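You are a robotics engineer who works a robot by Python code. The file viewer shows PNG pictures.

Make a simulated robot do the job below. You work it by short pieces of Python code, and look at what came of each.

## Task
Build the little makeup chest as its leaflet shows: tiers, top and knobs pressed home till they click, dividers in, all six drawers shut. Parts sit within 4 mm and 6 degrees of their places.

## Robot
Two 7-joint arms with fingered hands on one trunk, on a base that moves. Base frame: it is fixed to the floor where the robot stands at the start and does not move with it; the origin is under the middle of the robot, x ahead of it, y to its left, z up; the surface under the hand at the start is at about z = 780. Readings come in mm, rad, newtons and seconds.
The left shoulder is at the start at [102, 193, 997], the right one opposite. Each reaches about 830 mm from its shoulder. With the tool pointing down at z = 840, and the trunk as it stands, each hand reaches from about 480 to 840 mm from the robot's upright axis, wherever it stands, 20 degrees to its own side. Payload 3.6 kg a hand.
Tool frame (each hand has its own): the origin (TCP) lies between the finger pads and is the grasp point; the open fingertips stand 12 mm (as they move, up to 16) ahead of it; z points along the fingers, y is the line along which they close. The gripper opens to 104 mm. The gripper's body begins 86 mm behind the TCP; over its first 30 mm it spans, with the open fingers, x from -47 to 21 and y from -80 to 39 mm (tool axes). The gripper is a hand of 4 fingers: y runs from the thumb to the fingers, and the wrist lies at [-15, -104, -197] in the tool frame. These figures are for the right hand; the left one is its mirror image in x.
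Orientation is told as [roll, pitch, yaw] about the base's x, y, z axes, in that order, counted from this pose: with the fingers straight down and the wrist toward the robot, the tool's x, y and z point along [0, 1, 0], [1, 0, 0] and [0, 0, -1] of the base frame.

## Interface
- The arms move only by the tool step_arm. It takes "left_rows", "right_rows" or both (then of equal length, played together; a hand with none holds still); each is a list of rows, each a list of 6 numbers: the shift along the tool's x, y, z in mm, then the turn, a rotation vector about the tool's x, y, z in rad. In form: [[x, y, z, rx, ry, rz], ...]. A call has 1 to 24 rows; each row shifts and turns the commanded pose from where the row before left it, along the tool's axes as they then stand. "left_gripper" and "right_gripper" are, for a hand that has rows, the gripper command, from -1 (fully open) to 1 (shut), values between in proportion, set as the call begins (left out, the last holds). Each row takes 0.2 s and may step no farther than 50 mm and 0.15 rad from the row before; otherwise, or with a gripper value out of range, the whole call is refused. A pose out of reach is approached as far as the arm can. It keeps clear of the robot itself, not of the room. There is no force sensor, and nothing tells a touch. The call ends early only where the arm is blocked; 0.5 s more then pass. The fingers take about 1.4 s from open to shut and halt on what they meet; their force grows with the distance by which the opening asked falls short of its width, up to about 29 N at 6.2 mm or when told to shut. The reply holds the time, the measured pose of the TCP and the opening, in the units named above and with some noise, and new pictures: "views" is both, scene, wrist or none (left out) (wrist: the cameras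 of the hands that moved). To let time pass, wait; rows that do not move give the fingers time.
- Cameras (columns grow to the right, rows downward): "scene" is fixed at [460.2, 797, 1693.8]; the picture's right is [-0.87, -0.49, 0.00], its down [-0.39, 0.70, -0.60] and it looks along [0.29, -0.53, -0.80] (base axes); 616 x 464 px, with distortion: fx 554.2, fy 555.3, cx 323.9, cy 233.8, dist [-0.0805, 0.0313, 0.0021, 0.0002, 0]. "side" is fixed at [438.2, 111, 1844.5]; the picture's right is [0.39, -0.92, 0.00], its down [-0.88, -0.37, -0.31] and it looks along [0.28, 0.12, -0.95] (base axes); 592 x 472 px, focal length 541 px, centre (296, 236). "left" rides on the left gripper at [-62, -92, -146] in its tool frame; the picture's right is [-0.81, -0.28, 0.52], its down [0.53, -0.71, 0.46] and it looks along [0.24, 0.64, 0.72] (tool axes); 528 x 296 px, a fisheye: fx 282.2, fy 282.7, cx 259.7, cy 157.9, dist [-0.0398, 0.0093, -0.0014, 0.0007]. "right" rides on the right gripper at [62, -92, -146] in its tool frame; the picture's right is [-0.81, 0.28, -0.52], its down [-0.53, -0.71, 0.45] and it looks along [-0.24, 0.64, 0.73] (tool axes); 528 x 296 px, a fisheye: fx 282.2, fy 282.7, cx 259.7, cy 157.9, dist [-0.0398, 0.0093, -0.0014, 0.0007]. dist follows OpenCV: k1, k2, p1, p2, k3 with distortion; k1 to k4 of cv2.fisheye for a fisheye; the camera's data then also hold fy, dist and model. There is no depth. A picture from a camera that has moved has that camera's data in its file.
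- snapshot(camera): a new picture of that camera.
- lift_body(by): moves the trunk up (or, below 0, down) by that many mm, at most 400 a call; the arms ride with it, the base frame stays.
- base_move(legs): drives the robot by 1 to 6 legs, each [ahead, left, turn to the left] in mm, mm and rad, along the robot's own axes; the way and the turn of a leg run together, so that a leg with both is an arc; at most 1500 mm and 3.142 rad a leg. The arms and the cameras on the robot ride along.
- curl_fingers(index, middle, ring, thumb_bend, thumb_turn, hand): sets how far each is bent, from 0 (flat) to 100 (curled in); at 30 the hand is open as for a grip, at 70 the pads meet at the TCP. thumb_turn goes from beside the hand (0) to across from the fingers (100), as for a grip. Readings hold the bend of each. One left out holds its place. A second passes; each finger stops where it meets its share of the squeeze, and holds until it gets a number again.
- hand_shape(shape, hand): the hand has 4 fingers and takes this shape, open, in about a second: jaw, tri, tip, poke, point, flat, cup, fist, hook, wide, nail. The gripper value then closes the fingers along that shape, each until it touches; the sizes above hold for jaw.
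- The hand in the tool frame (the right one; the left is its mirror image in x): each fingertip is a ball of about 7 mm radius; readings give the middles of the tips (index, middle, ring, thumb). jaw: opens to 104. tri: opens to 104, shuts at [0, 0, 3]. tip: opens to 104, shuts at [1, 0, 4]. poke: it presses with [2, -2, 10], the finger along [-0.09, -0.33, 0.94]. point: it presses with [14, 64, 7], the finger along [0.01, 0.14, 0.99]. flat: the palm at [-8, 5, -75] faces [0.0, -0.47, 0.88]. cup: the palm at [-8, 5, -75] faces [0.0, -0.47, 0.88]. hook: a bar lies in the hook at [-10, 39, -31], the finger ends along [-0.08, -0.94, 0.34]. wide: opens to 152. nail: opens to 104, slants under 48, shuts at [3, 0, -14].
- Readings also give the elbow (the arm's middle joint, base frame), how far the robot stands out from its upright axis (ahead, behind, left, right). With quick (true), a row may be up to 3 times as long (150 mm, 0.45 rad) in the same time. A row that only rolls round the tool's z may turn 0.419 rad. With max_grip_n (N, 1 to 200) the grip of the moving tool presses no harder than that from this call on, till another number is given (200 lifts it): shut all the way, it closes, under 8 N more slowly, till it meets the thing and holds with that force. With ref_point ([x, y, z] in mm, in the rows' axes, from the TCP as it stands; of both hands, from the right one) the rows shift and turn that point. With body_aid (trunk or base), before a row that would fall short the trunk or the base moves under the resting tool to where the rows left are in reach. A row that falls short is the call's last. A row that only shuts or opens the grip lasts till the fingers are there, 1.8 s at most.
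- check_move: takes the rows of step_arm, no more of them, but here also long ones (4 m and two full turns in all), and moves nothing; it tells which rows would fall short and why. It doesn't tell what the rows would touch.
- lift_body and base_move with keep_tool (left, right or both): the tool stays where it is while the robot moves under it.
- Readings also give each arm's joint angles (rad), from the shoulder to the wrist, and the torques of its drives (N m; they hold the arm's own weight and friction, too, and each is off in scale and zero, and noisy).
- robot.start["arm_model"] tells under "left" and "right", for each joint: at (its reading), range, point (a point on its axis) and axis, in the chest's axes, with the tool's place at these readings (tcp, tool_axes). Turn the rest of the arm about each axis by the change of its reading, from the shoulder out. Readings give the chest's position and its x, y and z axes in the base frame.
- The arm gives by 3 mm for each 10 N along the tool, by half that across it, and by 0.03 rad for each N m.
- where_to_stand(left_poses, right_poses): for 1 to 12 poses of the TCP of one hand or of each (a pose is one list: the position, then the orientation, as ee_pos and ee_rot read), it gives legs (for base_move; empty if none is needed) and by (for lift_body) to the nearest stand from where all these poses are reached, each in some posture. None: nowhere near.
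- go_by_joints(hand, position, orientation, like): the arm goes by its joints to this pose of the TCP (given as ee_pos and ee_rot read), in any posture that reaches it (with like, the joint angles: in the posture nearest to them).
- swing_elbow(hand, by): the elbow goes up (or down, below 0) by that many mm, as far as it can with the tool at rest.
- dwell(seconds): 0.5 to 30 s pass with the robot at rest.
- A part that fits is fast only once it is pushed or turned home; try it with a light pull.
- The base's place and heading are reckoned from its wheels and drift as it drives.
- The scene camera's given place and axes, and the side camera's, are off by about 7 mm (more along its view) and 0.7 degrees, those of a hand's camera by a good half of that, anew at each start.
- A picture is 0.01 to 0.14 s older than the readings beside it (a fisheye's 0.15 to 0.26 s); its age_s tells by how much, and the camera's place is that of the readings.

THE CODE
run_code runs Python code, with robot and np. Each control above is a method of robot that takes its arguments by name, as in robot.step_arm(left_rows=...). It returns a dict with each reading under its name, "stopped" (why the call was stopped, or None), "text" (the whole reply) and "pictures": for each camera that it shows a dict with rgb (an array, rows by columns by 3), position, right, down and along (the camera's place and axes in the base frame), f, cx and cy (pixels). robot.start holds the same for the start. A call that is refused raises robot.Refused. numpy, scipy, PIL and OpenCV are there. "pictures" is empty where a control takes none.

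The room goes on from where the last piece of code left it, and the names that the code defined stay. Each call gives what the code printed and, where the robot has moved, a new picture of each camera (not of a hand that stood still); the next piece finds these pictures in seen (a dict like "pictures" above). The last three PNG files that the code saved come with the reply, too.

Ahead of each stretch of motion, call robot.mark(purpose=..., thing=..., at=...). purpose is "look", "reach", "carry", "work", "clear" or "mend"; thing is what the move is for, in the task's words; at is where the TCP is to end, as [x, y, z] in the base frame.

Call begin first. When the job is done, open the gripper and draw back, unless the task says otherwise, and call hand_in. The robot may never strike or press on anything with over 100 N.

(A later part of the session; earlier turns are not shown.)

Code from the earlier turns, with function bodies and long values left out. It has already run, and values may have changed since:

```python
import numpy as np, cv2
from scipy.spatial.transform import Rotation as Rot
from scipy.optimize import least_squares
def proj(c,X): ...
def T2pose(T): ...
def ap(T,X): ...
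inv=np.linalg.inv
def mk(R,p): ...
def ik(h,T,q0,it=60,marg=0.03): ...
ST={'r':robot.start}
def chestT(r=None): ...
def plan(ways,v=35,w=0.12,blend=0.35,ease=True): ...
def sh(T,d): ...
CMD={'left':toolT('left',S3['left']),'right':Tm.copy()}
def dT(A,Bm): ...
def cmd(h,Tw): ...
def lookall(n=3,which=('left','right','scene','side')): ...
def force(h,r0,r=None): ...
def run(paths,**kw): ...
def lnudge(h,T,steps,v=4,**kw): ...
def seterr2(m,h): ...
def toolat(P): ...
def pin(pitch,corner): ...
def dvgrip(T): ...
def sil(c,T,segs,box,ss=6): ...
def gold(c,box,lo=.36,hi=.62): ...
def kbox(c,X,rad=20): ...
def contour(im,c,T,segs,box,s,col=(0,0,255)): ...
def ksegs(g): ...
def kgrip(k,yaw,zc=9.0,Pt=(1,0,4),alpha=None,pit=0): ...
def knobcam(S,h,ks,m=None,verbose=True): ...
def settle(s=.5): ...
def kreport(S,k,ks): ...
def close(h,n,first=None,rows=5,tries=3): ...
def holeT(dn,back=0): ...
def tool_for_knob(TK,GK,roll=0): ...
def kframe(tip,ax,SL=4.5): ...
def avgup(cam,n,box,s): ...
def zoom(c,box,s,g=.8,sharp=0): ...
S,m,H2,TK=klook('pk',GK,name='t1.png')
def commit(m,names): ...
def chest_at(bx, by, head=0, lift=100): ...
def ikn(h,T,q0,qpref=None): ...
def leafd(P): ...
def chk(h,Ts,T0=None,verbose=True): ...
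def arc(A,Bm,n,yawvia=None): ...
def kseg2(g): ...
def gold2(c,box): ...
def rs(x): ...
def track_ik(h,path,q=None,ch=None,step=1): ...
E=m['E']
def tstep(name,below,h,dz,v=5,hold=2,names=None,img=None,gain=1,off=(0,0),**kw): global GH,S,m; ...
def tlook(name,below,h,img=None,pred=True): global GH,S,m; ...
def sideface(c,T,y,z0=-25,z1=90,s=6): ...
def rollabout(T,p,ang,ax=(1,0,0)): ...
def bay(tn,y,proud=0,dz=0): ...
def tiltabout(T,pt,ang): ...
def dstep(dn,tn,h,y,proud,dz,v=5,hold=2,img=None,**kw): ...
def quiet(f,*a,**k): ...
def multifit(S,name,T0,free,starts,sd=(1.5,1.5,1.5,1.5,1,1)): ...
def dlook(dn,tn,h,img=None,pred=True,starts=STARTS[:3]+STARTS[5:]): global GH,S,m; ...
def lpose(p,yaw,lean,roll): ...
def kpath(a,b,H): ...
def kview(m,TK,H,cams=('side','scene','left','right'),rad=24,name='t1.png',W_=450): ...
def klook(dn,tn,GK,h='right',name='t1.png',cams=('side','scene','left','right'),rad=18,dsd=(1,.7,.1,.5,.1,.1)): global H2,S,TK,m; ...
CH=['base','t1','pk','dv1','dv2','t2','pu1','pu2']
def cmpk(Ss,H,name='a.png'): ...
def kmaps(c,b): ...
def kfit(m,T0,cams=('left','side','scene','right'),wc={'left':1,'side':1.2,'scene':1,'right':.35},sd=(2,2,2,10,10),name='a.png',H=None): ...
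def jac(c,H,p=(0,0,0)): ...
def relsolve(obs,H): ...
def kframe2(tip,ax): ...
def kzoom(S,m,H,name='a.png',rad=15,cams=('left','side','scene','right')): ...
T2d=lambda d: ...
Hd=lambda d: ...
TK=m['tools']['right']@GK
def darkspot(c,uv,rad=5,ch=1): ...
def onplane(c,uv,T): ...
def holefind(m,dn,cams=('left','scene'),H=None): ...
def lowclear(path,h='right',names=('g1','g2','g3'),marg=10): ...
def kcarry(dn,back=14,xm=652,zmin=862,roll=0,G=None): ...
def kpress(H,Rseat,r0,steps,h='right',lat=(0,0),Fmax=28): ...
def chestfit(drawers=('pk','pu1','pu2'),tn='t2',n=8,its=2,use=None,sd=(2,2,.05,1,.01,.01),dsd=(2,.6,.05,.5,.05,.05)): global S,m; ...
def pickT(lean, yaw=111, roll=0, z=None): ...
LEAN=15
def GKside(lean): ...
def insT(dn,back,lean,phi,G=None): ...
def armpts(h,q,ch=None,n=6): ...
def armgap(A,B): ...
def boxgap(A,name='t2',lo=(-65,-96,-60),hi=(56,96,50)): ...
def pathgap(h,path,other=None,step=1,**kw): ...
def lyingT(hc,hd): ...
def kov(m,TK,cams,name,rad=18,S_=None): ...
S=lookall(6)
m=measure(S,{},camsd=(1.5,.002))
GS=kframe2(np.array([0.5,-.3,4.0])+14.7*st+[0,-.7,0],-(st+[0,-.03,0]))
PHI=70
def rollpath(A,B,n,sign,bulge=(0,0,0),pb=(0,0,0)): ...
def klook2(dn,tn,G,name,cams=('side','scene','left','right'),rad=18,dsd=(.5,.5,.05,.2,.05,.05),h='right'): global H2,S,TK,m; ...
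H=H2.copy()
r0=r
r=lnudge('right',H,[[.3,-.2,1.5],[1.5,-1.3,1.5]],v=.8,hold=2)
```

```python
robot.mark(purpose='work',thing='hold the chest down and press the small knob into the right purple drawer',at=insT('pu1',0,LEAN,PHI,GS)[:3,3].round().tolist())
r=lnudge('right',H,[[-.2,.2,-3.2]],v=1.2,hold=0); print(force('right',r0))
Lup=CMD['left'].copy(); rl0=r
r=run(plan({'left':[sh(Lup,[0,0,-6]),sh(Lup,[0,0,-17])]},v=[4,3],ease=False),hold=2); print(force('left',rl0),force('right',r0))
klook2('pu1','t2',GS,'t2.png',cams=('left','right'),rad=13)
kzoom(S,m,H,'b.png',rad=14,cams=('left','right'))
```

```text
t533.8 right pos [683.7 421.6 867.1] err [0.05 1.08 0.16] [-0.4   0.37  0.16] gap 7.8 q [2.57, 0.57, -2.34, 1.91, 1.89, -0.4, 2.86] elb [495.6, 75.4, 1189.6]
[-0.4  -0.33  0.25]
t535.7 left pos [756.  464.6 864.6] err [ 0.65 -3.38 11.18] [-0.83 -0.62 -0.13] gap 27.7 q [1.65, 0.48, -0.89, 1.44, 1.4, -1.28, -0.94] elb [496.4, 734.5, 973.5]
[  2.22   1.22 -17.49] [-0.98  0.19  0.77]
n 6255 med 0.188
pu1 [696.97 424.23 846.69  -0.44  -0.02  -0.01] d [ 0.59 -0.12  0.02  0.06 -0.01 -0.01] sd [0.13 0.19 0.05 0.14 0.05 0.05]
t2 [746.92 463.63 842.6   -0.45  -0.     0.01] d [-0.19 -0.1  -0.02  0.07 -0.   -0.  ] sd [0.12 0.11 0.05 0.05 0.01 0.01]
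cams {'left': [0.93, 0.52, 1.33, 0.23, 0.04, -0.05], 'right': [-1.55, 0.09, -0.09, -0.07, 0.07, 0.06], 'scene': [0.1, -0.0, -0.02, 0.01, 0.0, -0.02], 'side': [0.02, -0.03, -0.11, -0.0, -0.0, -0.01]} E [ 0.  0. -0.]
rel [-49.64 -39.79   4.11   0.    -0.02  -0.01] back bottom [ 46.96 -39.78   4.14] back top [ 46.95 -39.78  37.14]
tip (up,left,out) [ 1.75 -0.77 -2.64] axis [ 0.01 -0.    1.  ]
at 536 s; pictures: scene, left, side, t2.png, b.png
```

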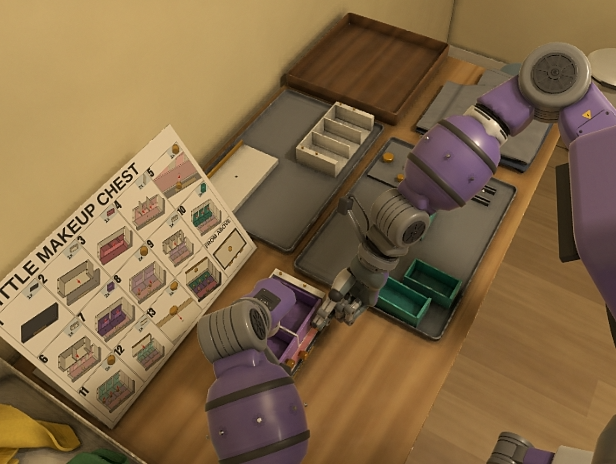

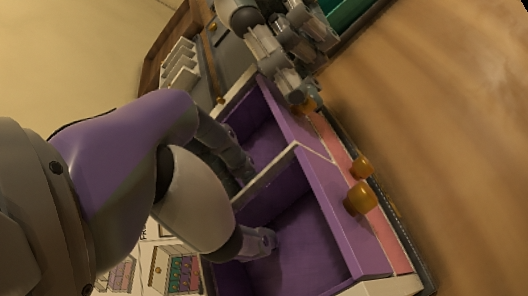

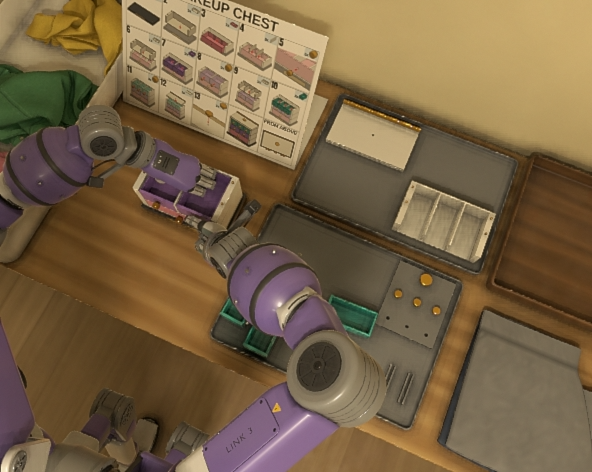

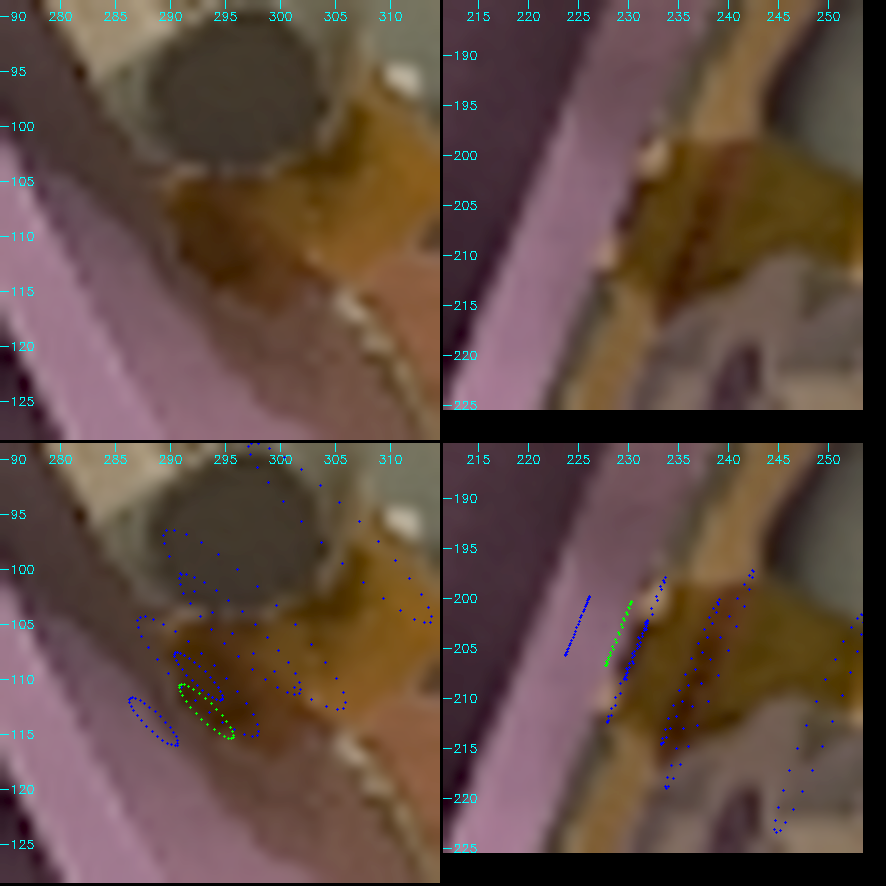

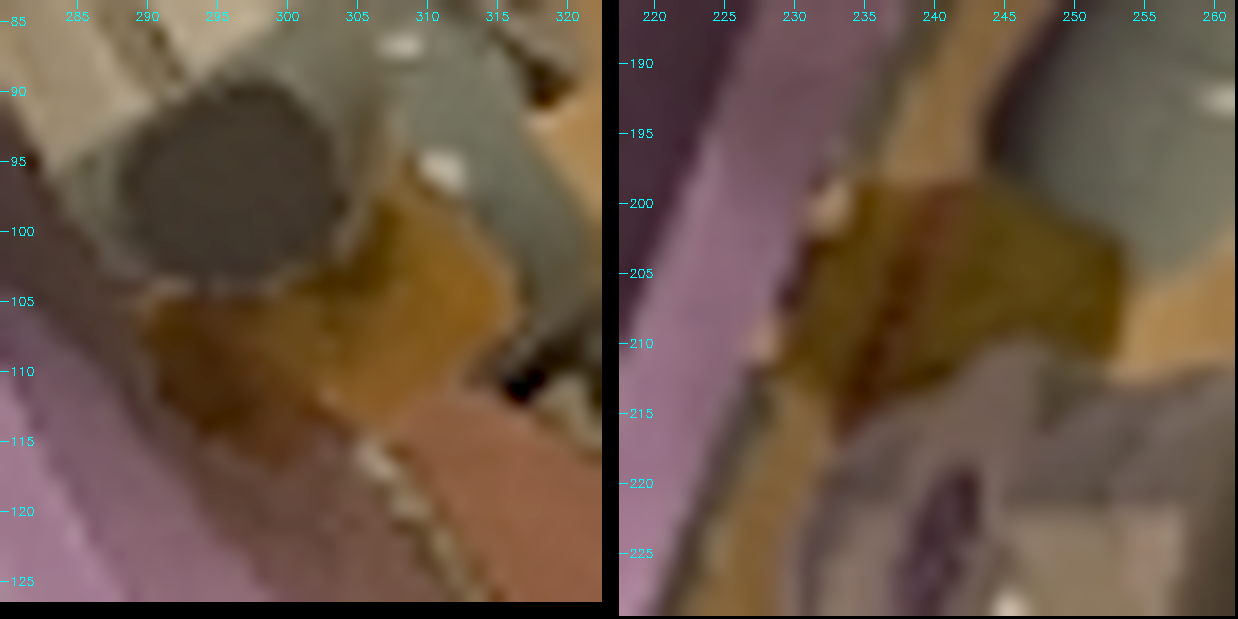

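```python
Rseat=sh(CMD['right'],inv(E)[:3,:3]@H[:3,:3]@np.array([0,0,-1.0])); r0=ST['r']
r=kpress(H,Rseat,r0,((4.5,12),))
S=lookall(4); kzoom(S,m,H,'a.png',rad=16,cams=('left','right'))
```

```text
a 4.5 F [ 6.8  0.9 -0.6] tcp in hole frame [ 2.5 -4.9 10.2] gap 7.7 [0.8, 12.3, 4.4] [-1.1, -11.3, 2.9]
at 537 s; pictures: scene, right, left, side, a.png
```

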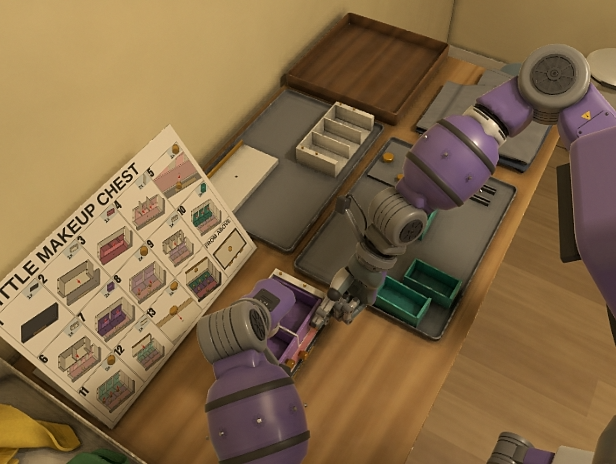

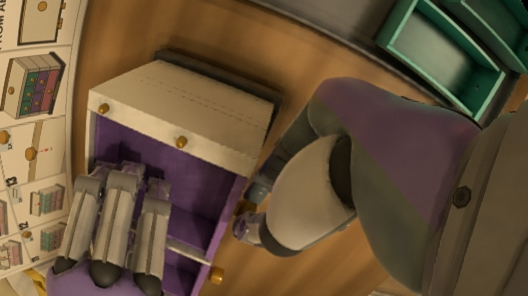

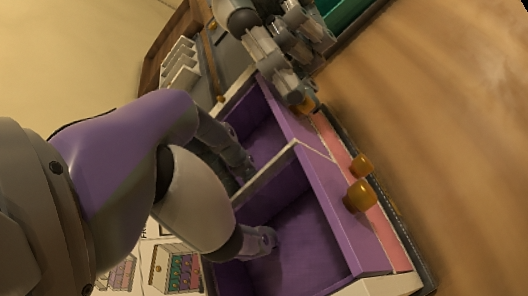

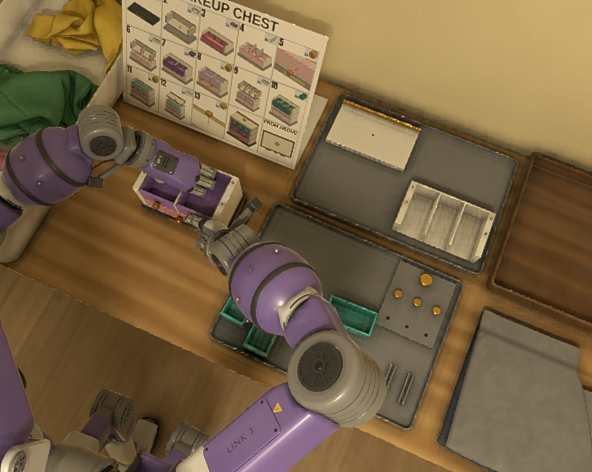

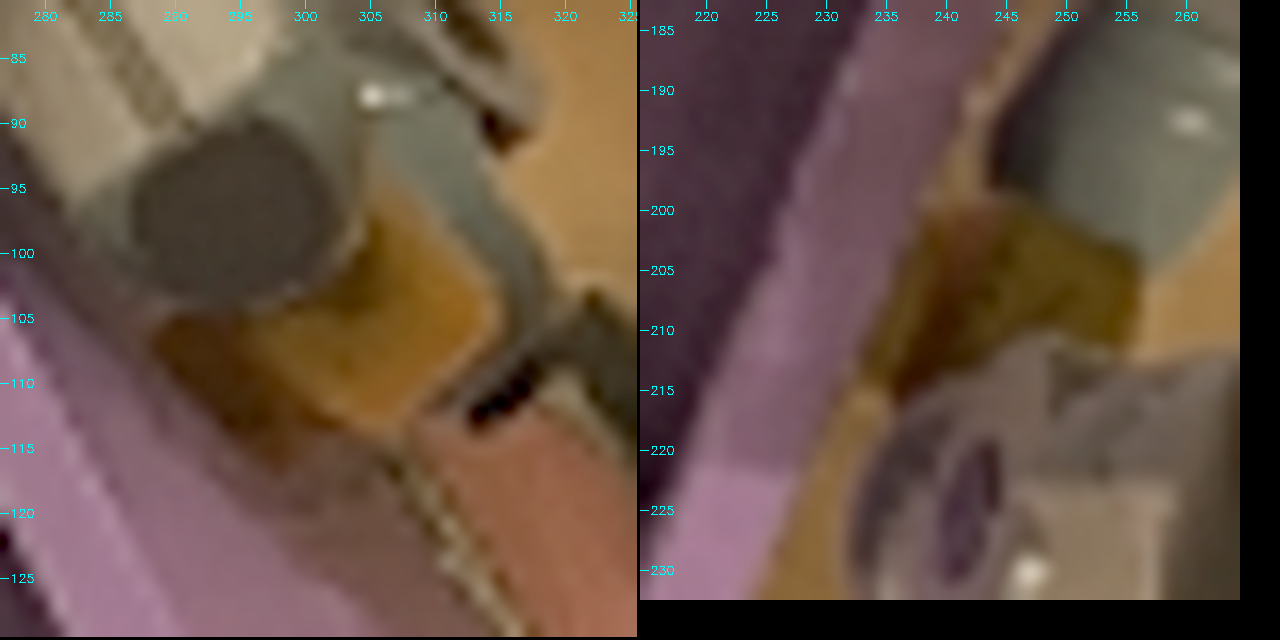

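```python
r=kpress(H,Rseat,r0,((7.5,19),(11.5,None),(15,None),(17.5,None)),Fmax=24.5)
print(force('left',rl0))
S=lookall(4); kzoom(S,m,H,'b.png',rad=18,cams=('left','right','scene','side'))
```

```text
a 7.5 F [ 9.8  1.1 -1.1] tcp in hole frame [ 2.9 -6.3 10.2] gap 7.2 [0.6, 10.0, 4.2] [-1.1, -11.3, 2.9]
a 11.5 F [16.4  2.  -3.1] tcp in hole frame [ 2.5 -7.   7.1] gap 7.0 [0.6, 10.0, 4.2] [-2.9, -11.6, 3.4]
a 15 F [18.1  1.6 -2.8] tcp in hole frame [ 2.2 -6.6  6.6] gap 6.7 [0.6, 10.0, 4.2] [-4.9, -11.5, 1.8]
a 17.5 F [22.3  1.8 -3.1] tcp in hole frame [ 2.2 -6.6  6.4] gap 6.7 [0.6, 10.0, 4.2] [-6.3, -12.1, 1.4]
[ -1.83  -2.42 -15.94]
at 540 s; pictures: scene, right, left, side, b.png
```

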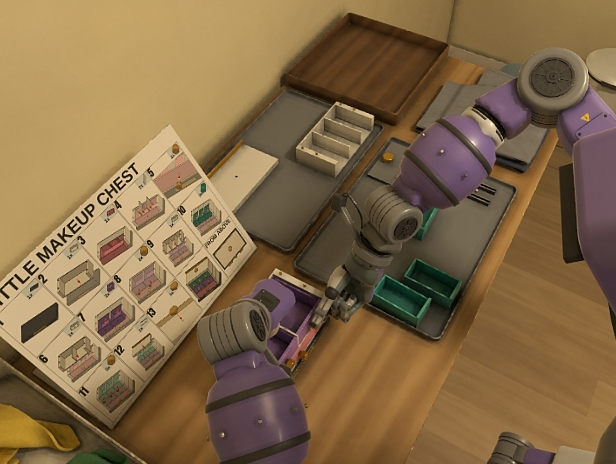

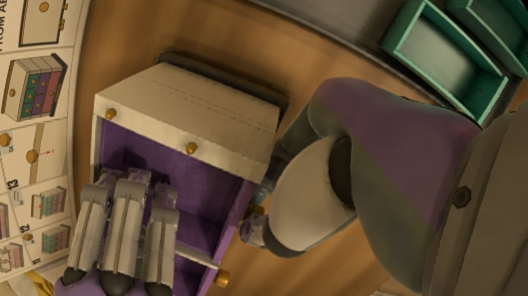

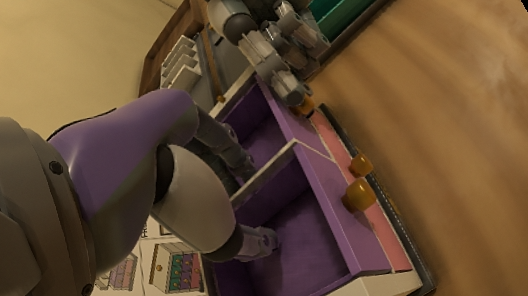

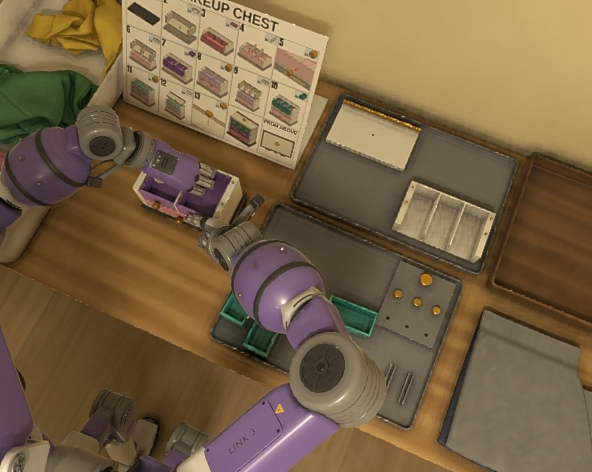

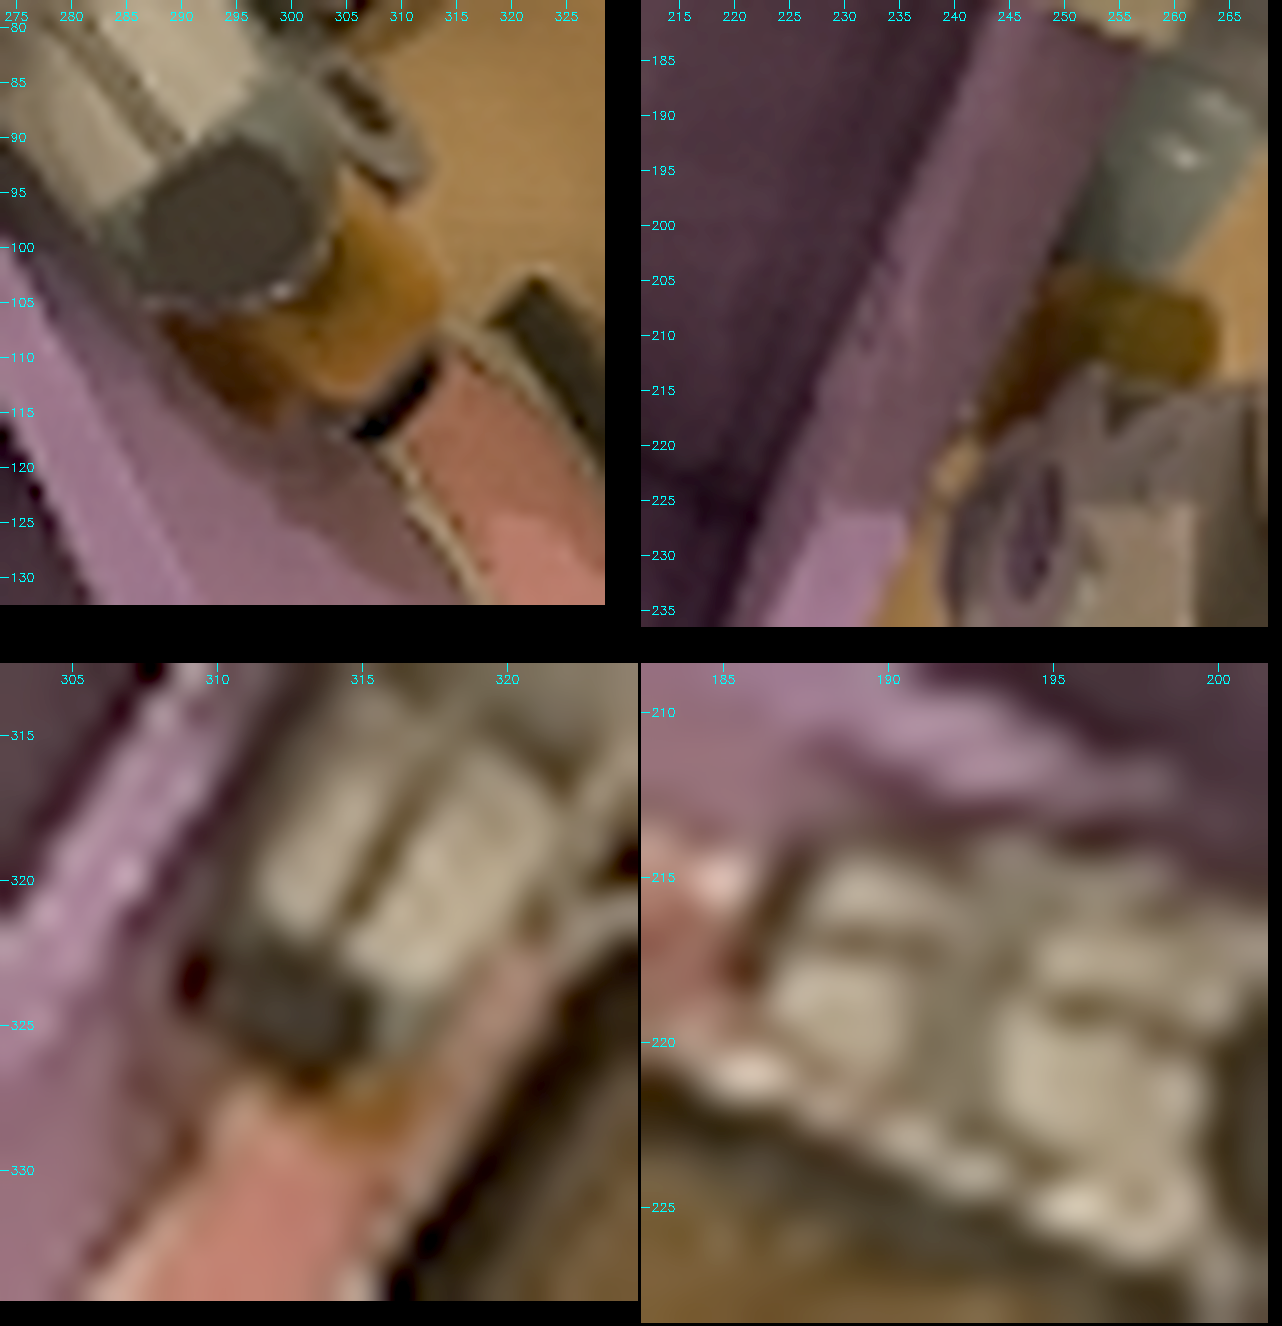

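```python
r=kpress(H,Rseat,r0,((8,None),(4.5,11)),Fmax=40)
S=lookall(4); kzoom(S,m,H,'a.png',rad=18,cams=('left','right'))
r=kpress(H,Rseat,r0,((1.5,None),),Fmax=40)
r=run({'right':[CMD['right']]},show=False); print(force('right',r0))
S=lookall(4); kzoom(S,m,H,'t1.png',rad=18,cams=('left','right'))
```

```text
a 8 F [ 7.1  4.2 -1.9] tcp in hole frame [ 2.3 -7.8  7.5] gap 6.7 [0.6, 10.0, 4.2] [-3.1, -11.0, 3.5]
a 4.5 F [ 3.9  2.1 -1.1] tcp in hole frame [ 2.3 -6.9  8.4] gap 7.1 [2.5, 11.4, 4.1] [-3.3, -11.6, 3.0]
a 1.5 F [-3.2  1.4  1.2] tcp in hole frame [ 2.6 -6.9  9.4] gap 7.3 [1.6, 11.2, 3.7] [-3.3, -11.6, 3.0]
[-2.79  2.73 -0.3 ]
at 544 s; pictures: scene, right, side, a.png, t1.png
```

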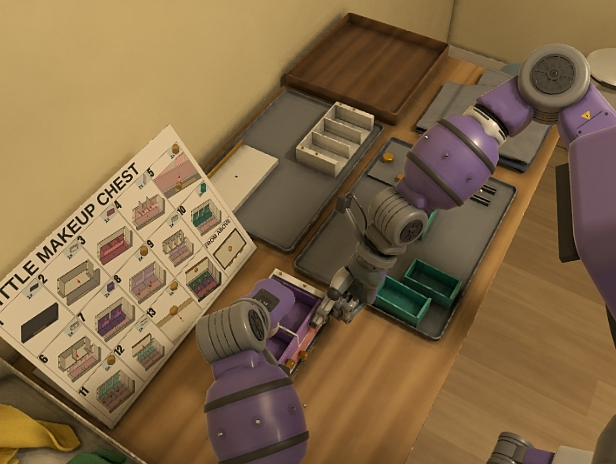

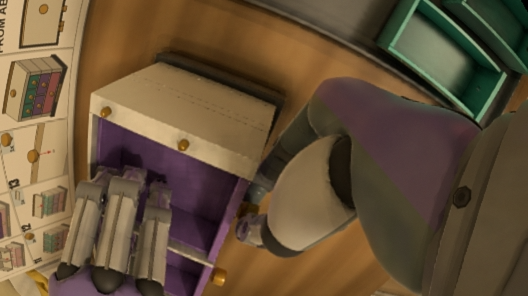

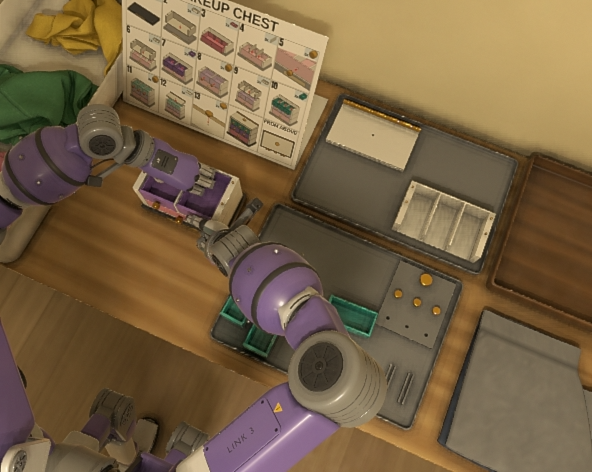

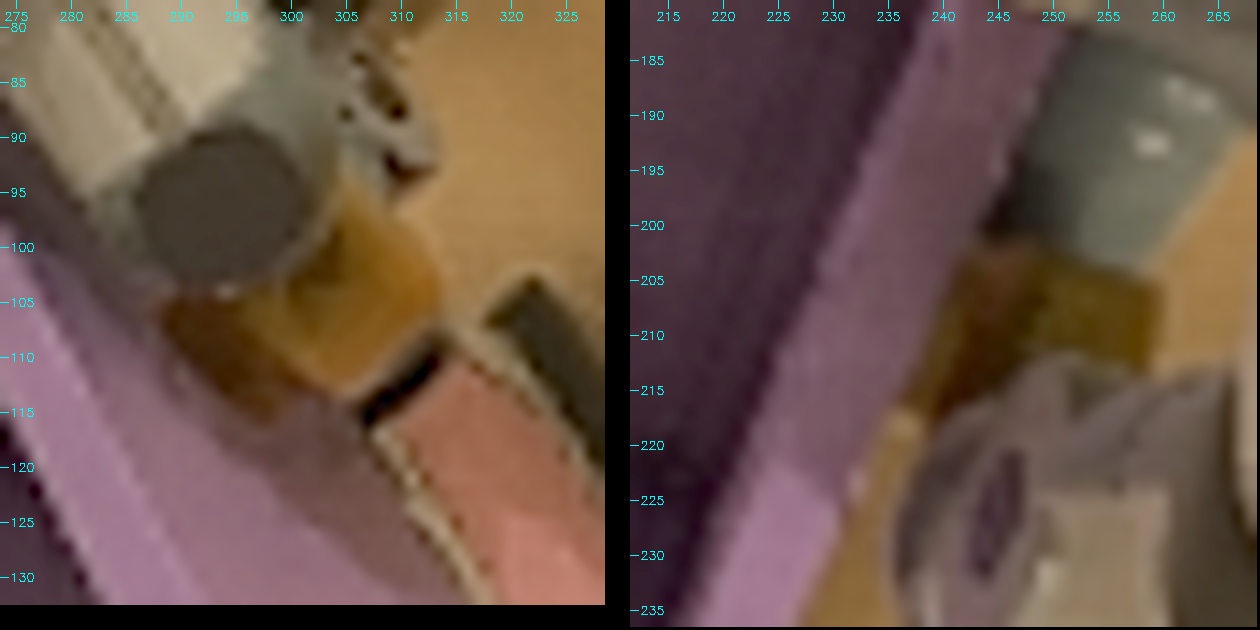

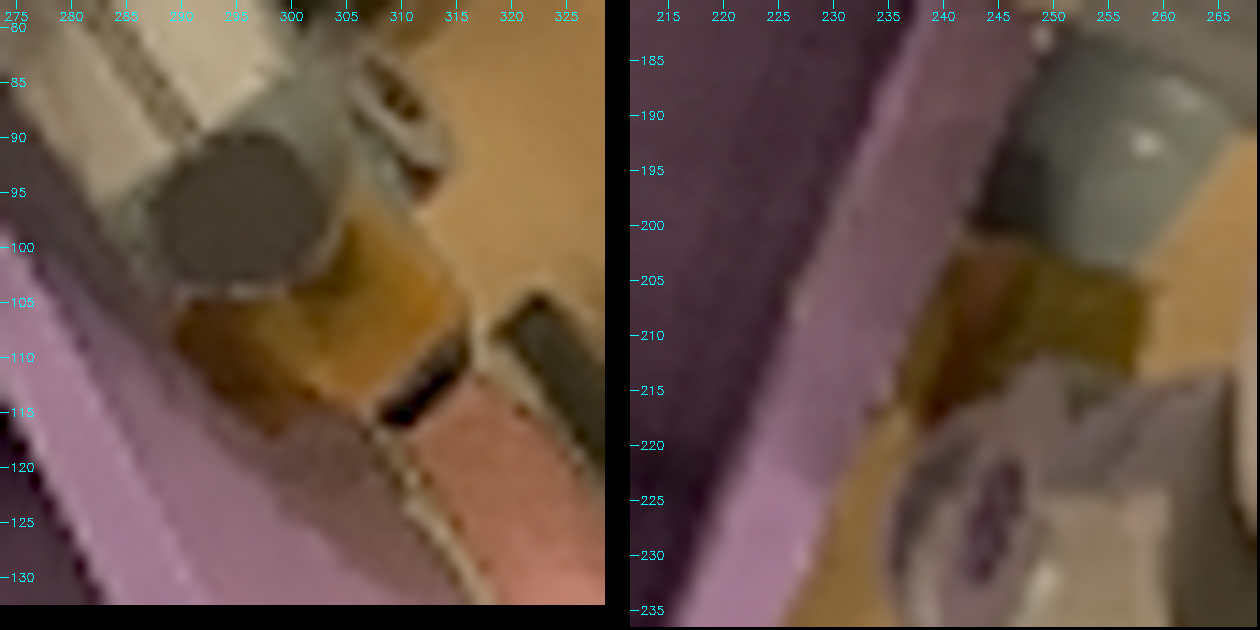

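```python
r=kpress(H,Rseat,r0,((-1.0,None),),Fmax=40)
r=run({'right':[CMD['right']]},show=False); print(force('right',r0),force('left',rl0))
S=lookall(4); kzoom(S,m,H,'b.png',rad=18,cams=('left','right'))
```

```text
a -1.0 F [ 1.7  0.9 -1.7] tcp in hole frame [ 0.7 -8.2 12.2] gap 7.8 [0.5, 10.7, 4.1] [-4.9, -12.2, 2.6]
[ 1.37 -0.08 -0.94] [  2.31  -2.52 -18.07]
at 546 s; pictures: scene, right, side, b.png
```

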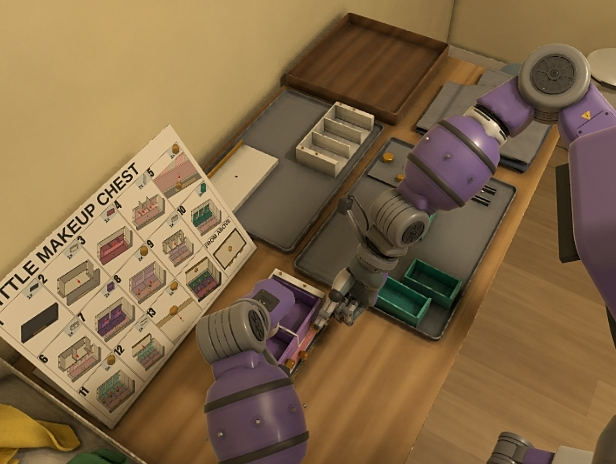

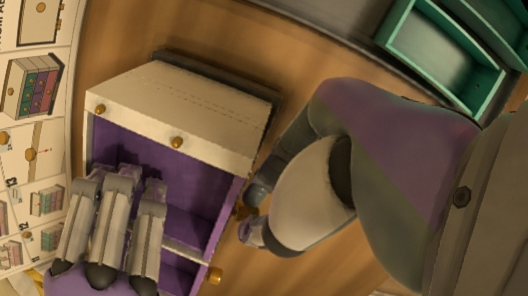

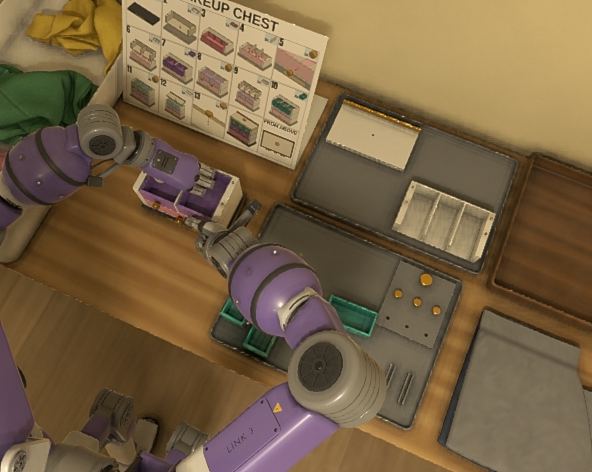

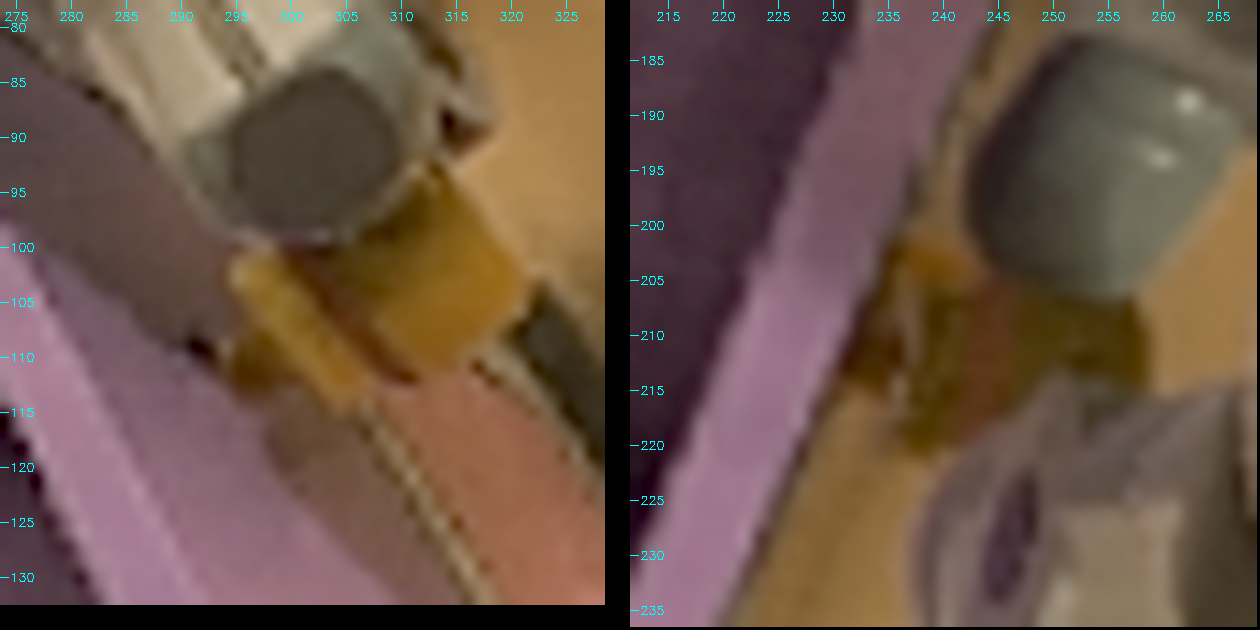

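```python
robot.mark(purpose='mend',thing='small knob that came free of the right purple drawer',at=(E@CMD['right'])[:3,3].round().tolist())
r=lnudge('right',H,[[0,0,3.0]],v=1.5,hold=2,max_grip_n=8); print(force('right',r0),r['right_fingertips'])
klook2('pu1','t2',GS,'t2.png',cams=('left','right'),rad=15)
kzoom(S,m,H2@mk(np.eye(3),[0,0,5]),'a.png',rad=14,cams=('left','right'))
```

```text
t546.9 right pos [682.6 420.2 866.5] err [ 1.95 -0.33 -0.44] [-0.3   0.2  -0.04] gap 7.7 q [2.56, 0.58, -2.34, 1.91, 1.87, -0.4, 2.87] elb [496.2, 75.7, 1188.7]
[-0.52 -0.53  0.44] [[0.5, 10.7, 4.1], [-7.5, -2.7, -53.9], [-25.0, -6.7, -60.9], [-4.9, -12.2, 2.6]]
n 6373 med 0.2
pu1 [697.06 423.9  846.69  -0.56  -0.02  -0.  ] d [ 0.67 -0.45  0.02 -0.06 -0.01 -0.  ] sd [0.13 0.21 0.05 0.14 0.05 0.05]
t2 [747.11 463.6  842.6   -0.43  -0.     0.01] d [-0.   -0.13 -0.02  0.09 -0.   -0.  ] sd [0.12 0.12 0.05 0.04 0.01 0.01]
cams {'left': [1.16, 1.16, 0.05, 0.0, -0.01, -0.17], 'right': [-1.69, -0.07, 1.26, -0.01, 0.07, -0.06], 'scene': [0.11, -0.01, -0.01, 0.01, -0.0, -0.02], 'side': [0.03, -0.05, -0.1, -0.0, -0.0, -0.0]} E [0. 0. 0.]
rel [-49.76 -40.08   4.1   -0.14  -0.02  -0.01] back bottom [ 46.84 -40.31   4.13] back top [ 46.83 -40.31  37.13]
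tip (up,left,out) [ 0.76 -1.44 -1.84] axis [ 0.01 -0.    1.  ]
at 547 s; pictures: scene, side, t2.png, a.png
```

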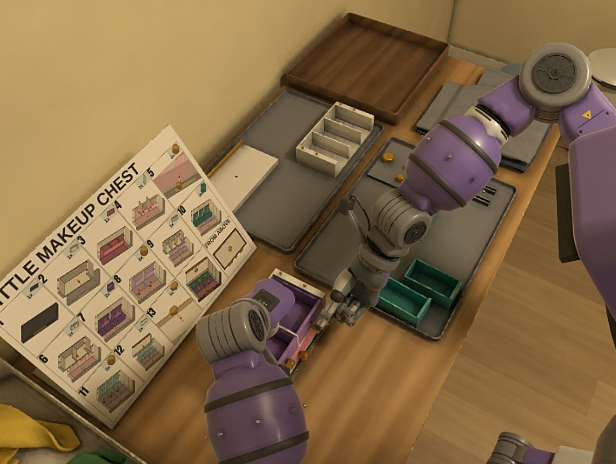

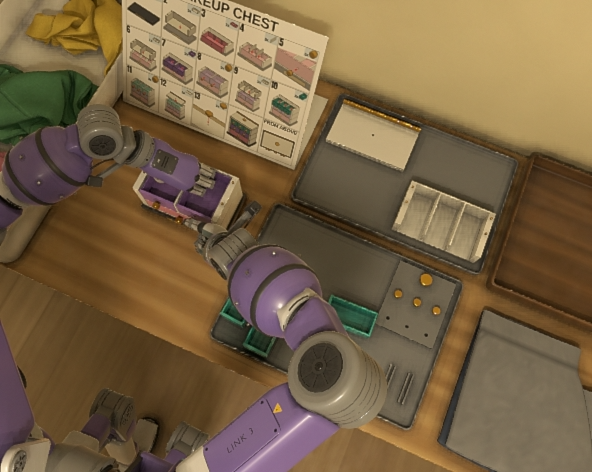

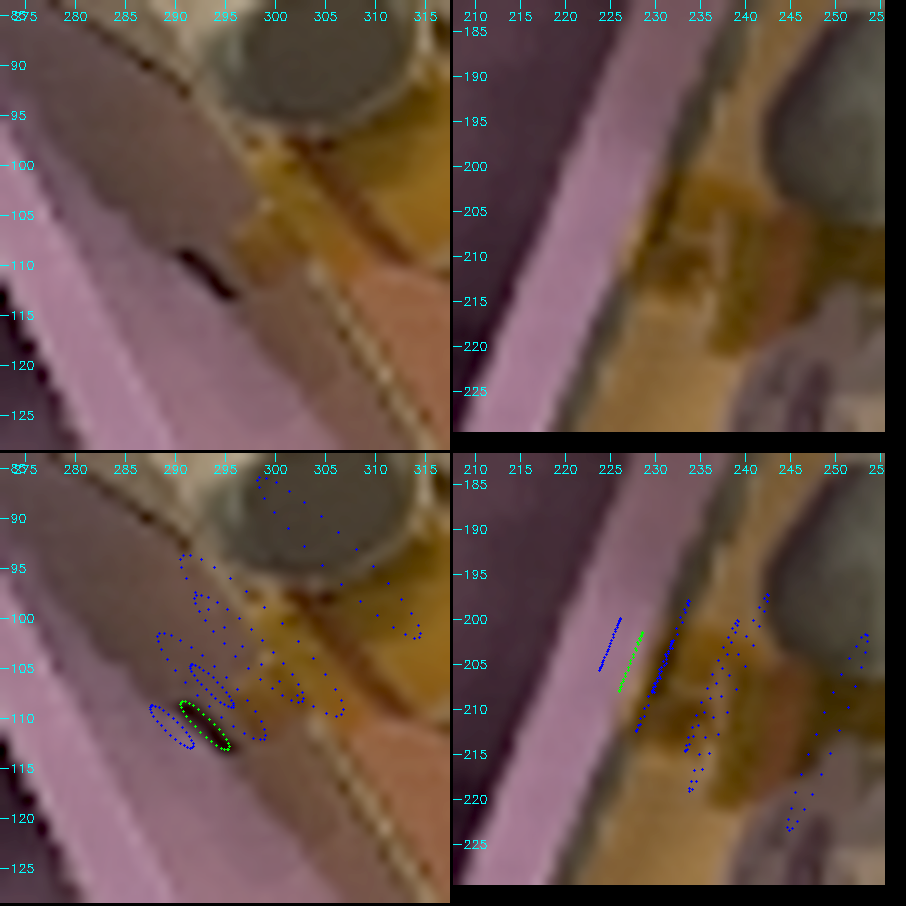

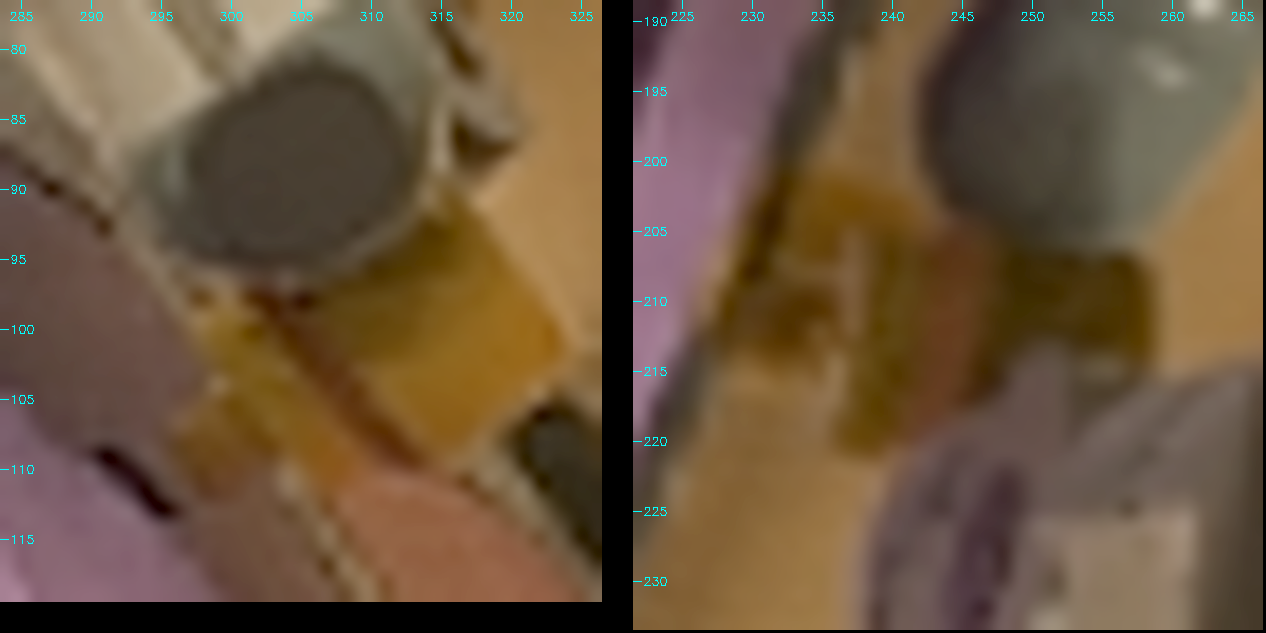

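```python
def kfitpts(m,TK0,obs):
    def mkT(x): return TK0@mk(Rot.from_rotvec([x[3],x[4],0]).as_matrix(),x[:3])
    def rs(x):
        T=mkT(x); o=[]
        for cam,z,uv,w in obs: o+=list(w*(np.ravel(proj(m['cams'][cam],ap(T,[0,0,z])[None]))-uv))
        return o
    r_=least_squares(rs,np.zeros(5)); print('res',np.round(r_.fun,1)); return mkT(r_.x)
obs=[('right',-4,[229.8,211.8],1),('right',0,[236.9,212.7],1),('right',14,[258.7,215.3],.7),('left',-4,[297.6,109.2],1),('left',0,[302,106],1),('left',14,[319.6,94.5],.6)]
TKn=kfitpts(m,TK,obs); print('tip',ap(inv(H2)@TKn,[0,0,-4]),'axis',(inv(H2)@TKn)[:3,2])
GS2=inv(m['tools']['right'])@TKn; print(GS2[:3,2:],GS[:3,2:])
kov(m,TKn,('left','right'),'t1.png',rad=16)
q0=np.array(ST['r']['right_joint angles']); ch=chestT(); seterr2(m,'right')
for phi in(60,70,80,90):
    T=insT('pu1',5,LEAN,phi,GS2); q,e=ik('right',inv(ch)@cmd('right',T),q0); print(phi,q,round(e,3),np.degrees(np.linalg.norm(dT(E@CMD['right'],T)[3:])),armgap(armpts('left',np.array(ST['r']['left_joint angles'])),armpts('right',q)),end=' '); chk('right',[cmd('right',T),cmd('right',sh(T,[12,0,0]))])
```

```text
res [ 0.7  0.1 -0.3 -0.1 -1.  -0.1 -0.1  0.1  0.4 -0.2 -0.1 -0.4]
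tip [1.26 3.53 3.68] axis [-0.28 -0.08  0.96]
[[-0.92  4.47]
 [ 0.33 -1.69]
 [-0.22  9.86]] [[-0.97 10.84]
 [ 0.03 -0.88]
 [-0.26  6.77]]
60 [ 2.52  0.53 -2.22  1.74  2.19 -0.74  2.8 ] 0.0 18.371772286081917 (33, 16, 18) OK
70 [ 2.41  0.64 -2.14  1.75  2.25 -0.67  2.65] 0.0 17.98592901114366 (36, 16, 18) OK
80 [ 2.25  0.74 -2.02  1.73  2.35 -0.64  2.45] 0.0 22.536896238718427 (41, 16, 18) OK
90 [ 2.06  0.8  -1.86  1.69  2.47 -0.64  2.23] 0.0 29.845726348011613 (43, 19, 20) OK
at 547 s; pictures: scene, side, t1.png
```

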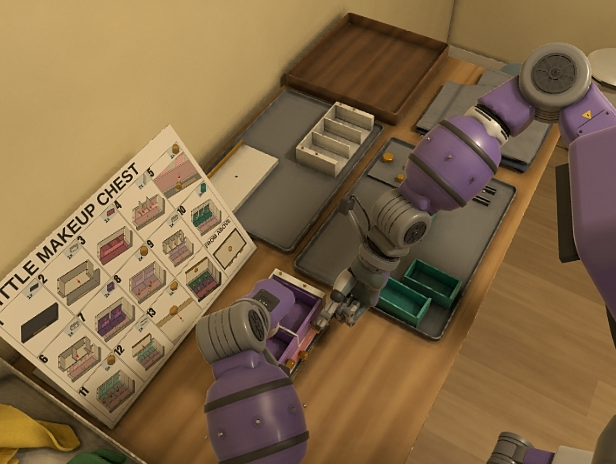

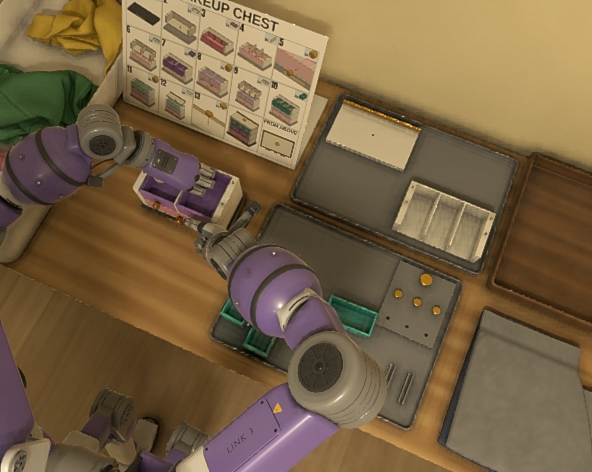

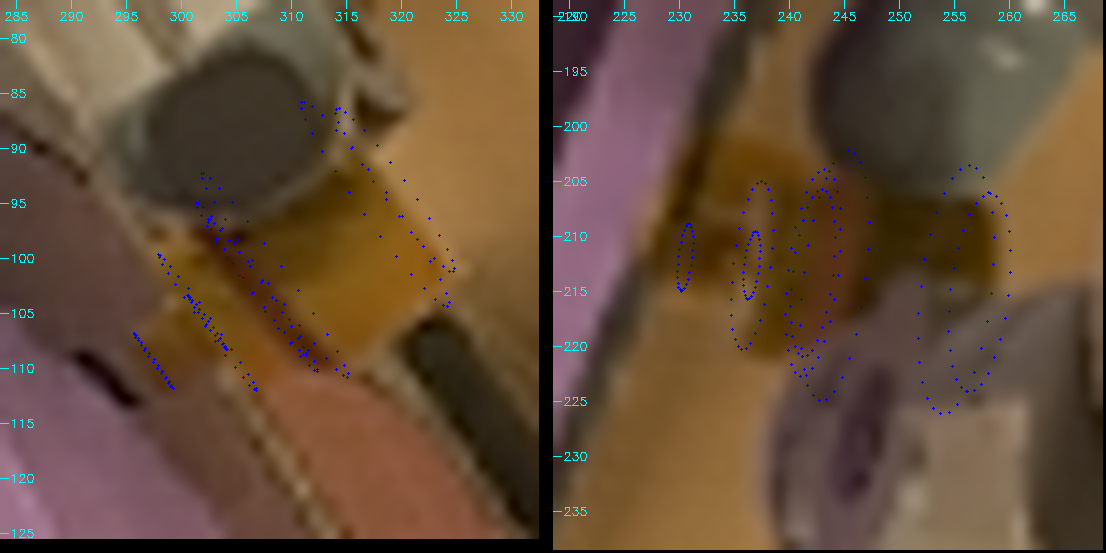

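```python
commit(m,CH); H=holeT('pu1')
tipt=ap(GS2,[0,0,-4]); GS3=kframe2(tipt,.58*GS2[:3,2]+.42*GS[:3,2])
T=insT('pu1',4+2.2,LEAN,68,GS3)
print(T2pose(inv(H)@T@GS2), ap(inv(H)@T,ST['r']['right_fingertips'])[[0,3]])
r=run(plan({'right':[cmd('right',T)]},v=2,w=.045),hold=2); print(force('right',r0),r['right_fingertips'])
klook2('pu1','t2',GS2,'t2.png',cams=('left','right'),rad=13)
kzoom(S,m,H2@mk(np.eye(3),[0,0,2]),'b.png',rad=14,cams=('left','right'))
```

```text
[ -0.5   -0.12   6.17 108.84   0.69  -7.29] [[-9.44 -8.09 13.84]
 [12.89 -0.56 14.63]]
t548.7 right pos [682.7 419.3 867.4] err [ 0.87  1.71 -0.3 ] [-0.21  0.4   0.03] gap 7.7 q [2.47, 0.62, -2.2, 1.82, 2.09, -0.59, 2.75] elb [499.0, 63.5, 1164.4]
[-1.97 -1.41  2.06] [[0.5, 10.7, 4.1], [-7.5, -2.7, -53.9], [-25.8, -5.7, -62.4], [-4.9, -12.2, 2.6]]
n 6263 med 0.198
pu1 [697.06 423.85 846.71  -0.56  -0.03   0.  ] d [ 0.   -0.05  0.02  0.   -0.01  0.  ] sd [0.14 0.21 0.05 0.15 0.05 0.05]
t2 [747.12 463.56 842.57  -0.46  -0.     0.01] d [ 0.   -0.05 -0.02 -0.03  0.   -0.  ] sd [0.13 0.12 0.05 0.05 0.01 0.01]
cams {'left': [0.02, -0.12, 1.03, -0.07, 0.11, -0.1], 'right': [-1.6, -0.27, 0.56, 0.01, 0.09, 0.01], 'scene': [0.12, -0.03, 0.01, 0.0, -0.0, -0.01], 'side': [0.03, -0.05, -0.09, -0.0, -0.0, 0.0]} E [ 0. -0.  0.]
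rel [-49.74 -40.11   4.14  -0.1   -0.03  -0.01] back bottom [ 46.86 -40.28   4.19] back top [ 46.85 -40.28  37.19]
tip (up,left,out) [-0.05  0.96  2.14] axis [-0.12 -0.03  0.99]
at 549 s; pictures: scene, right, left, side, t2.png, b.png
```

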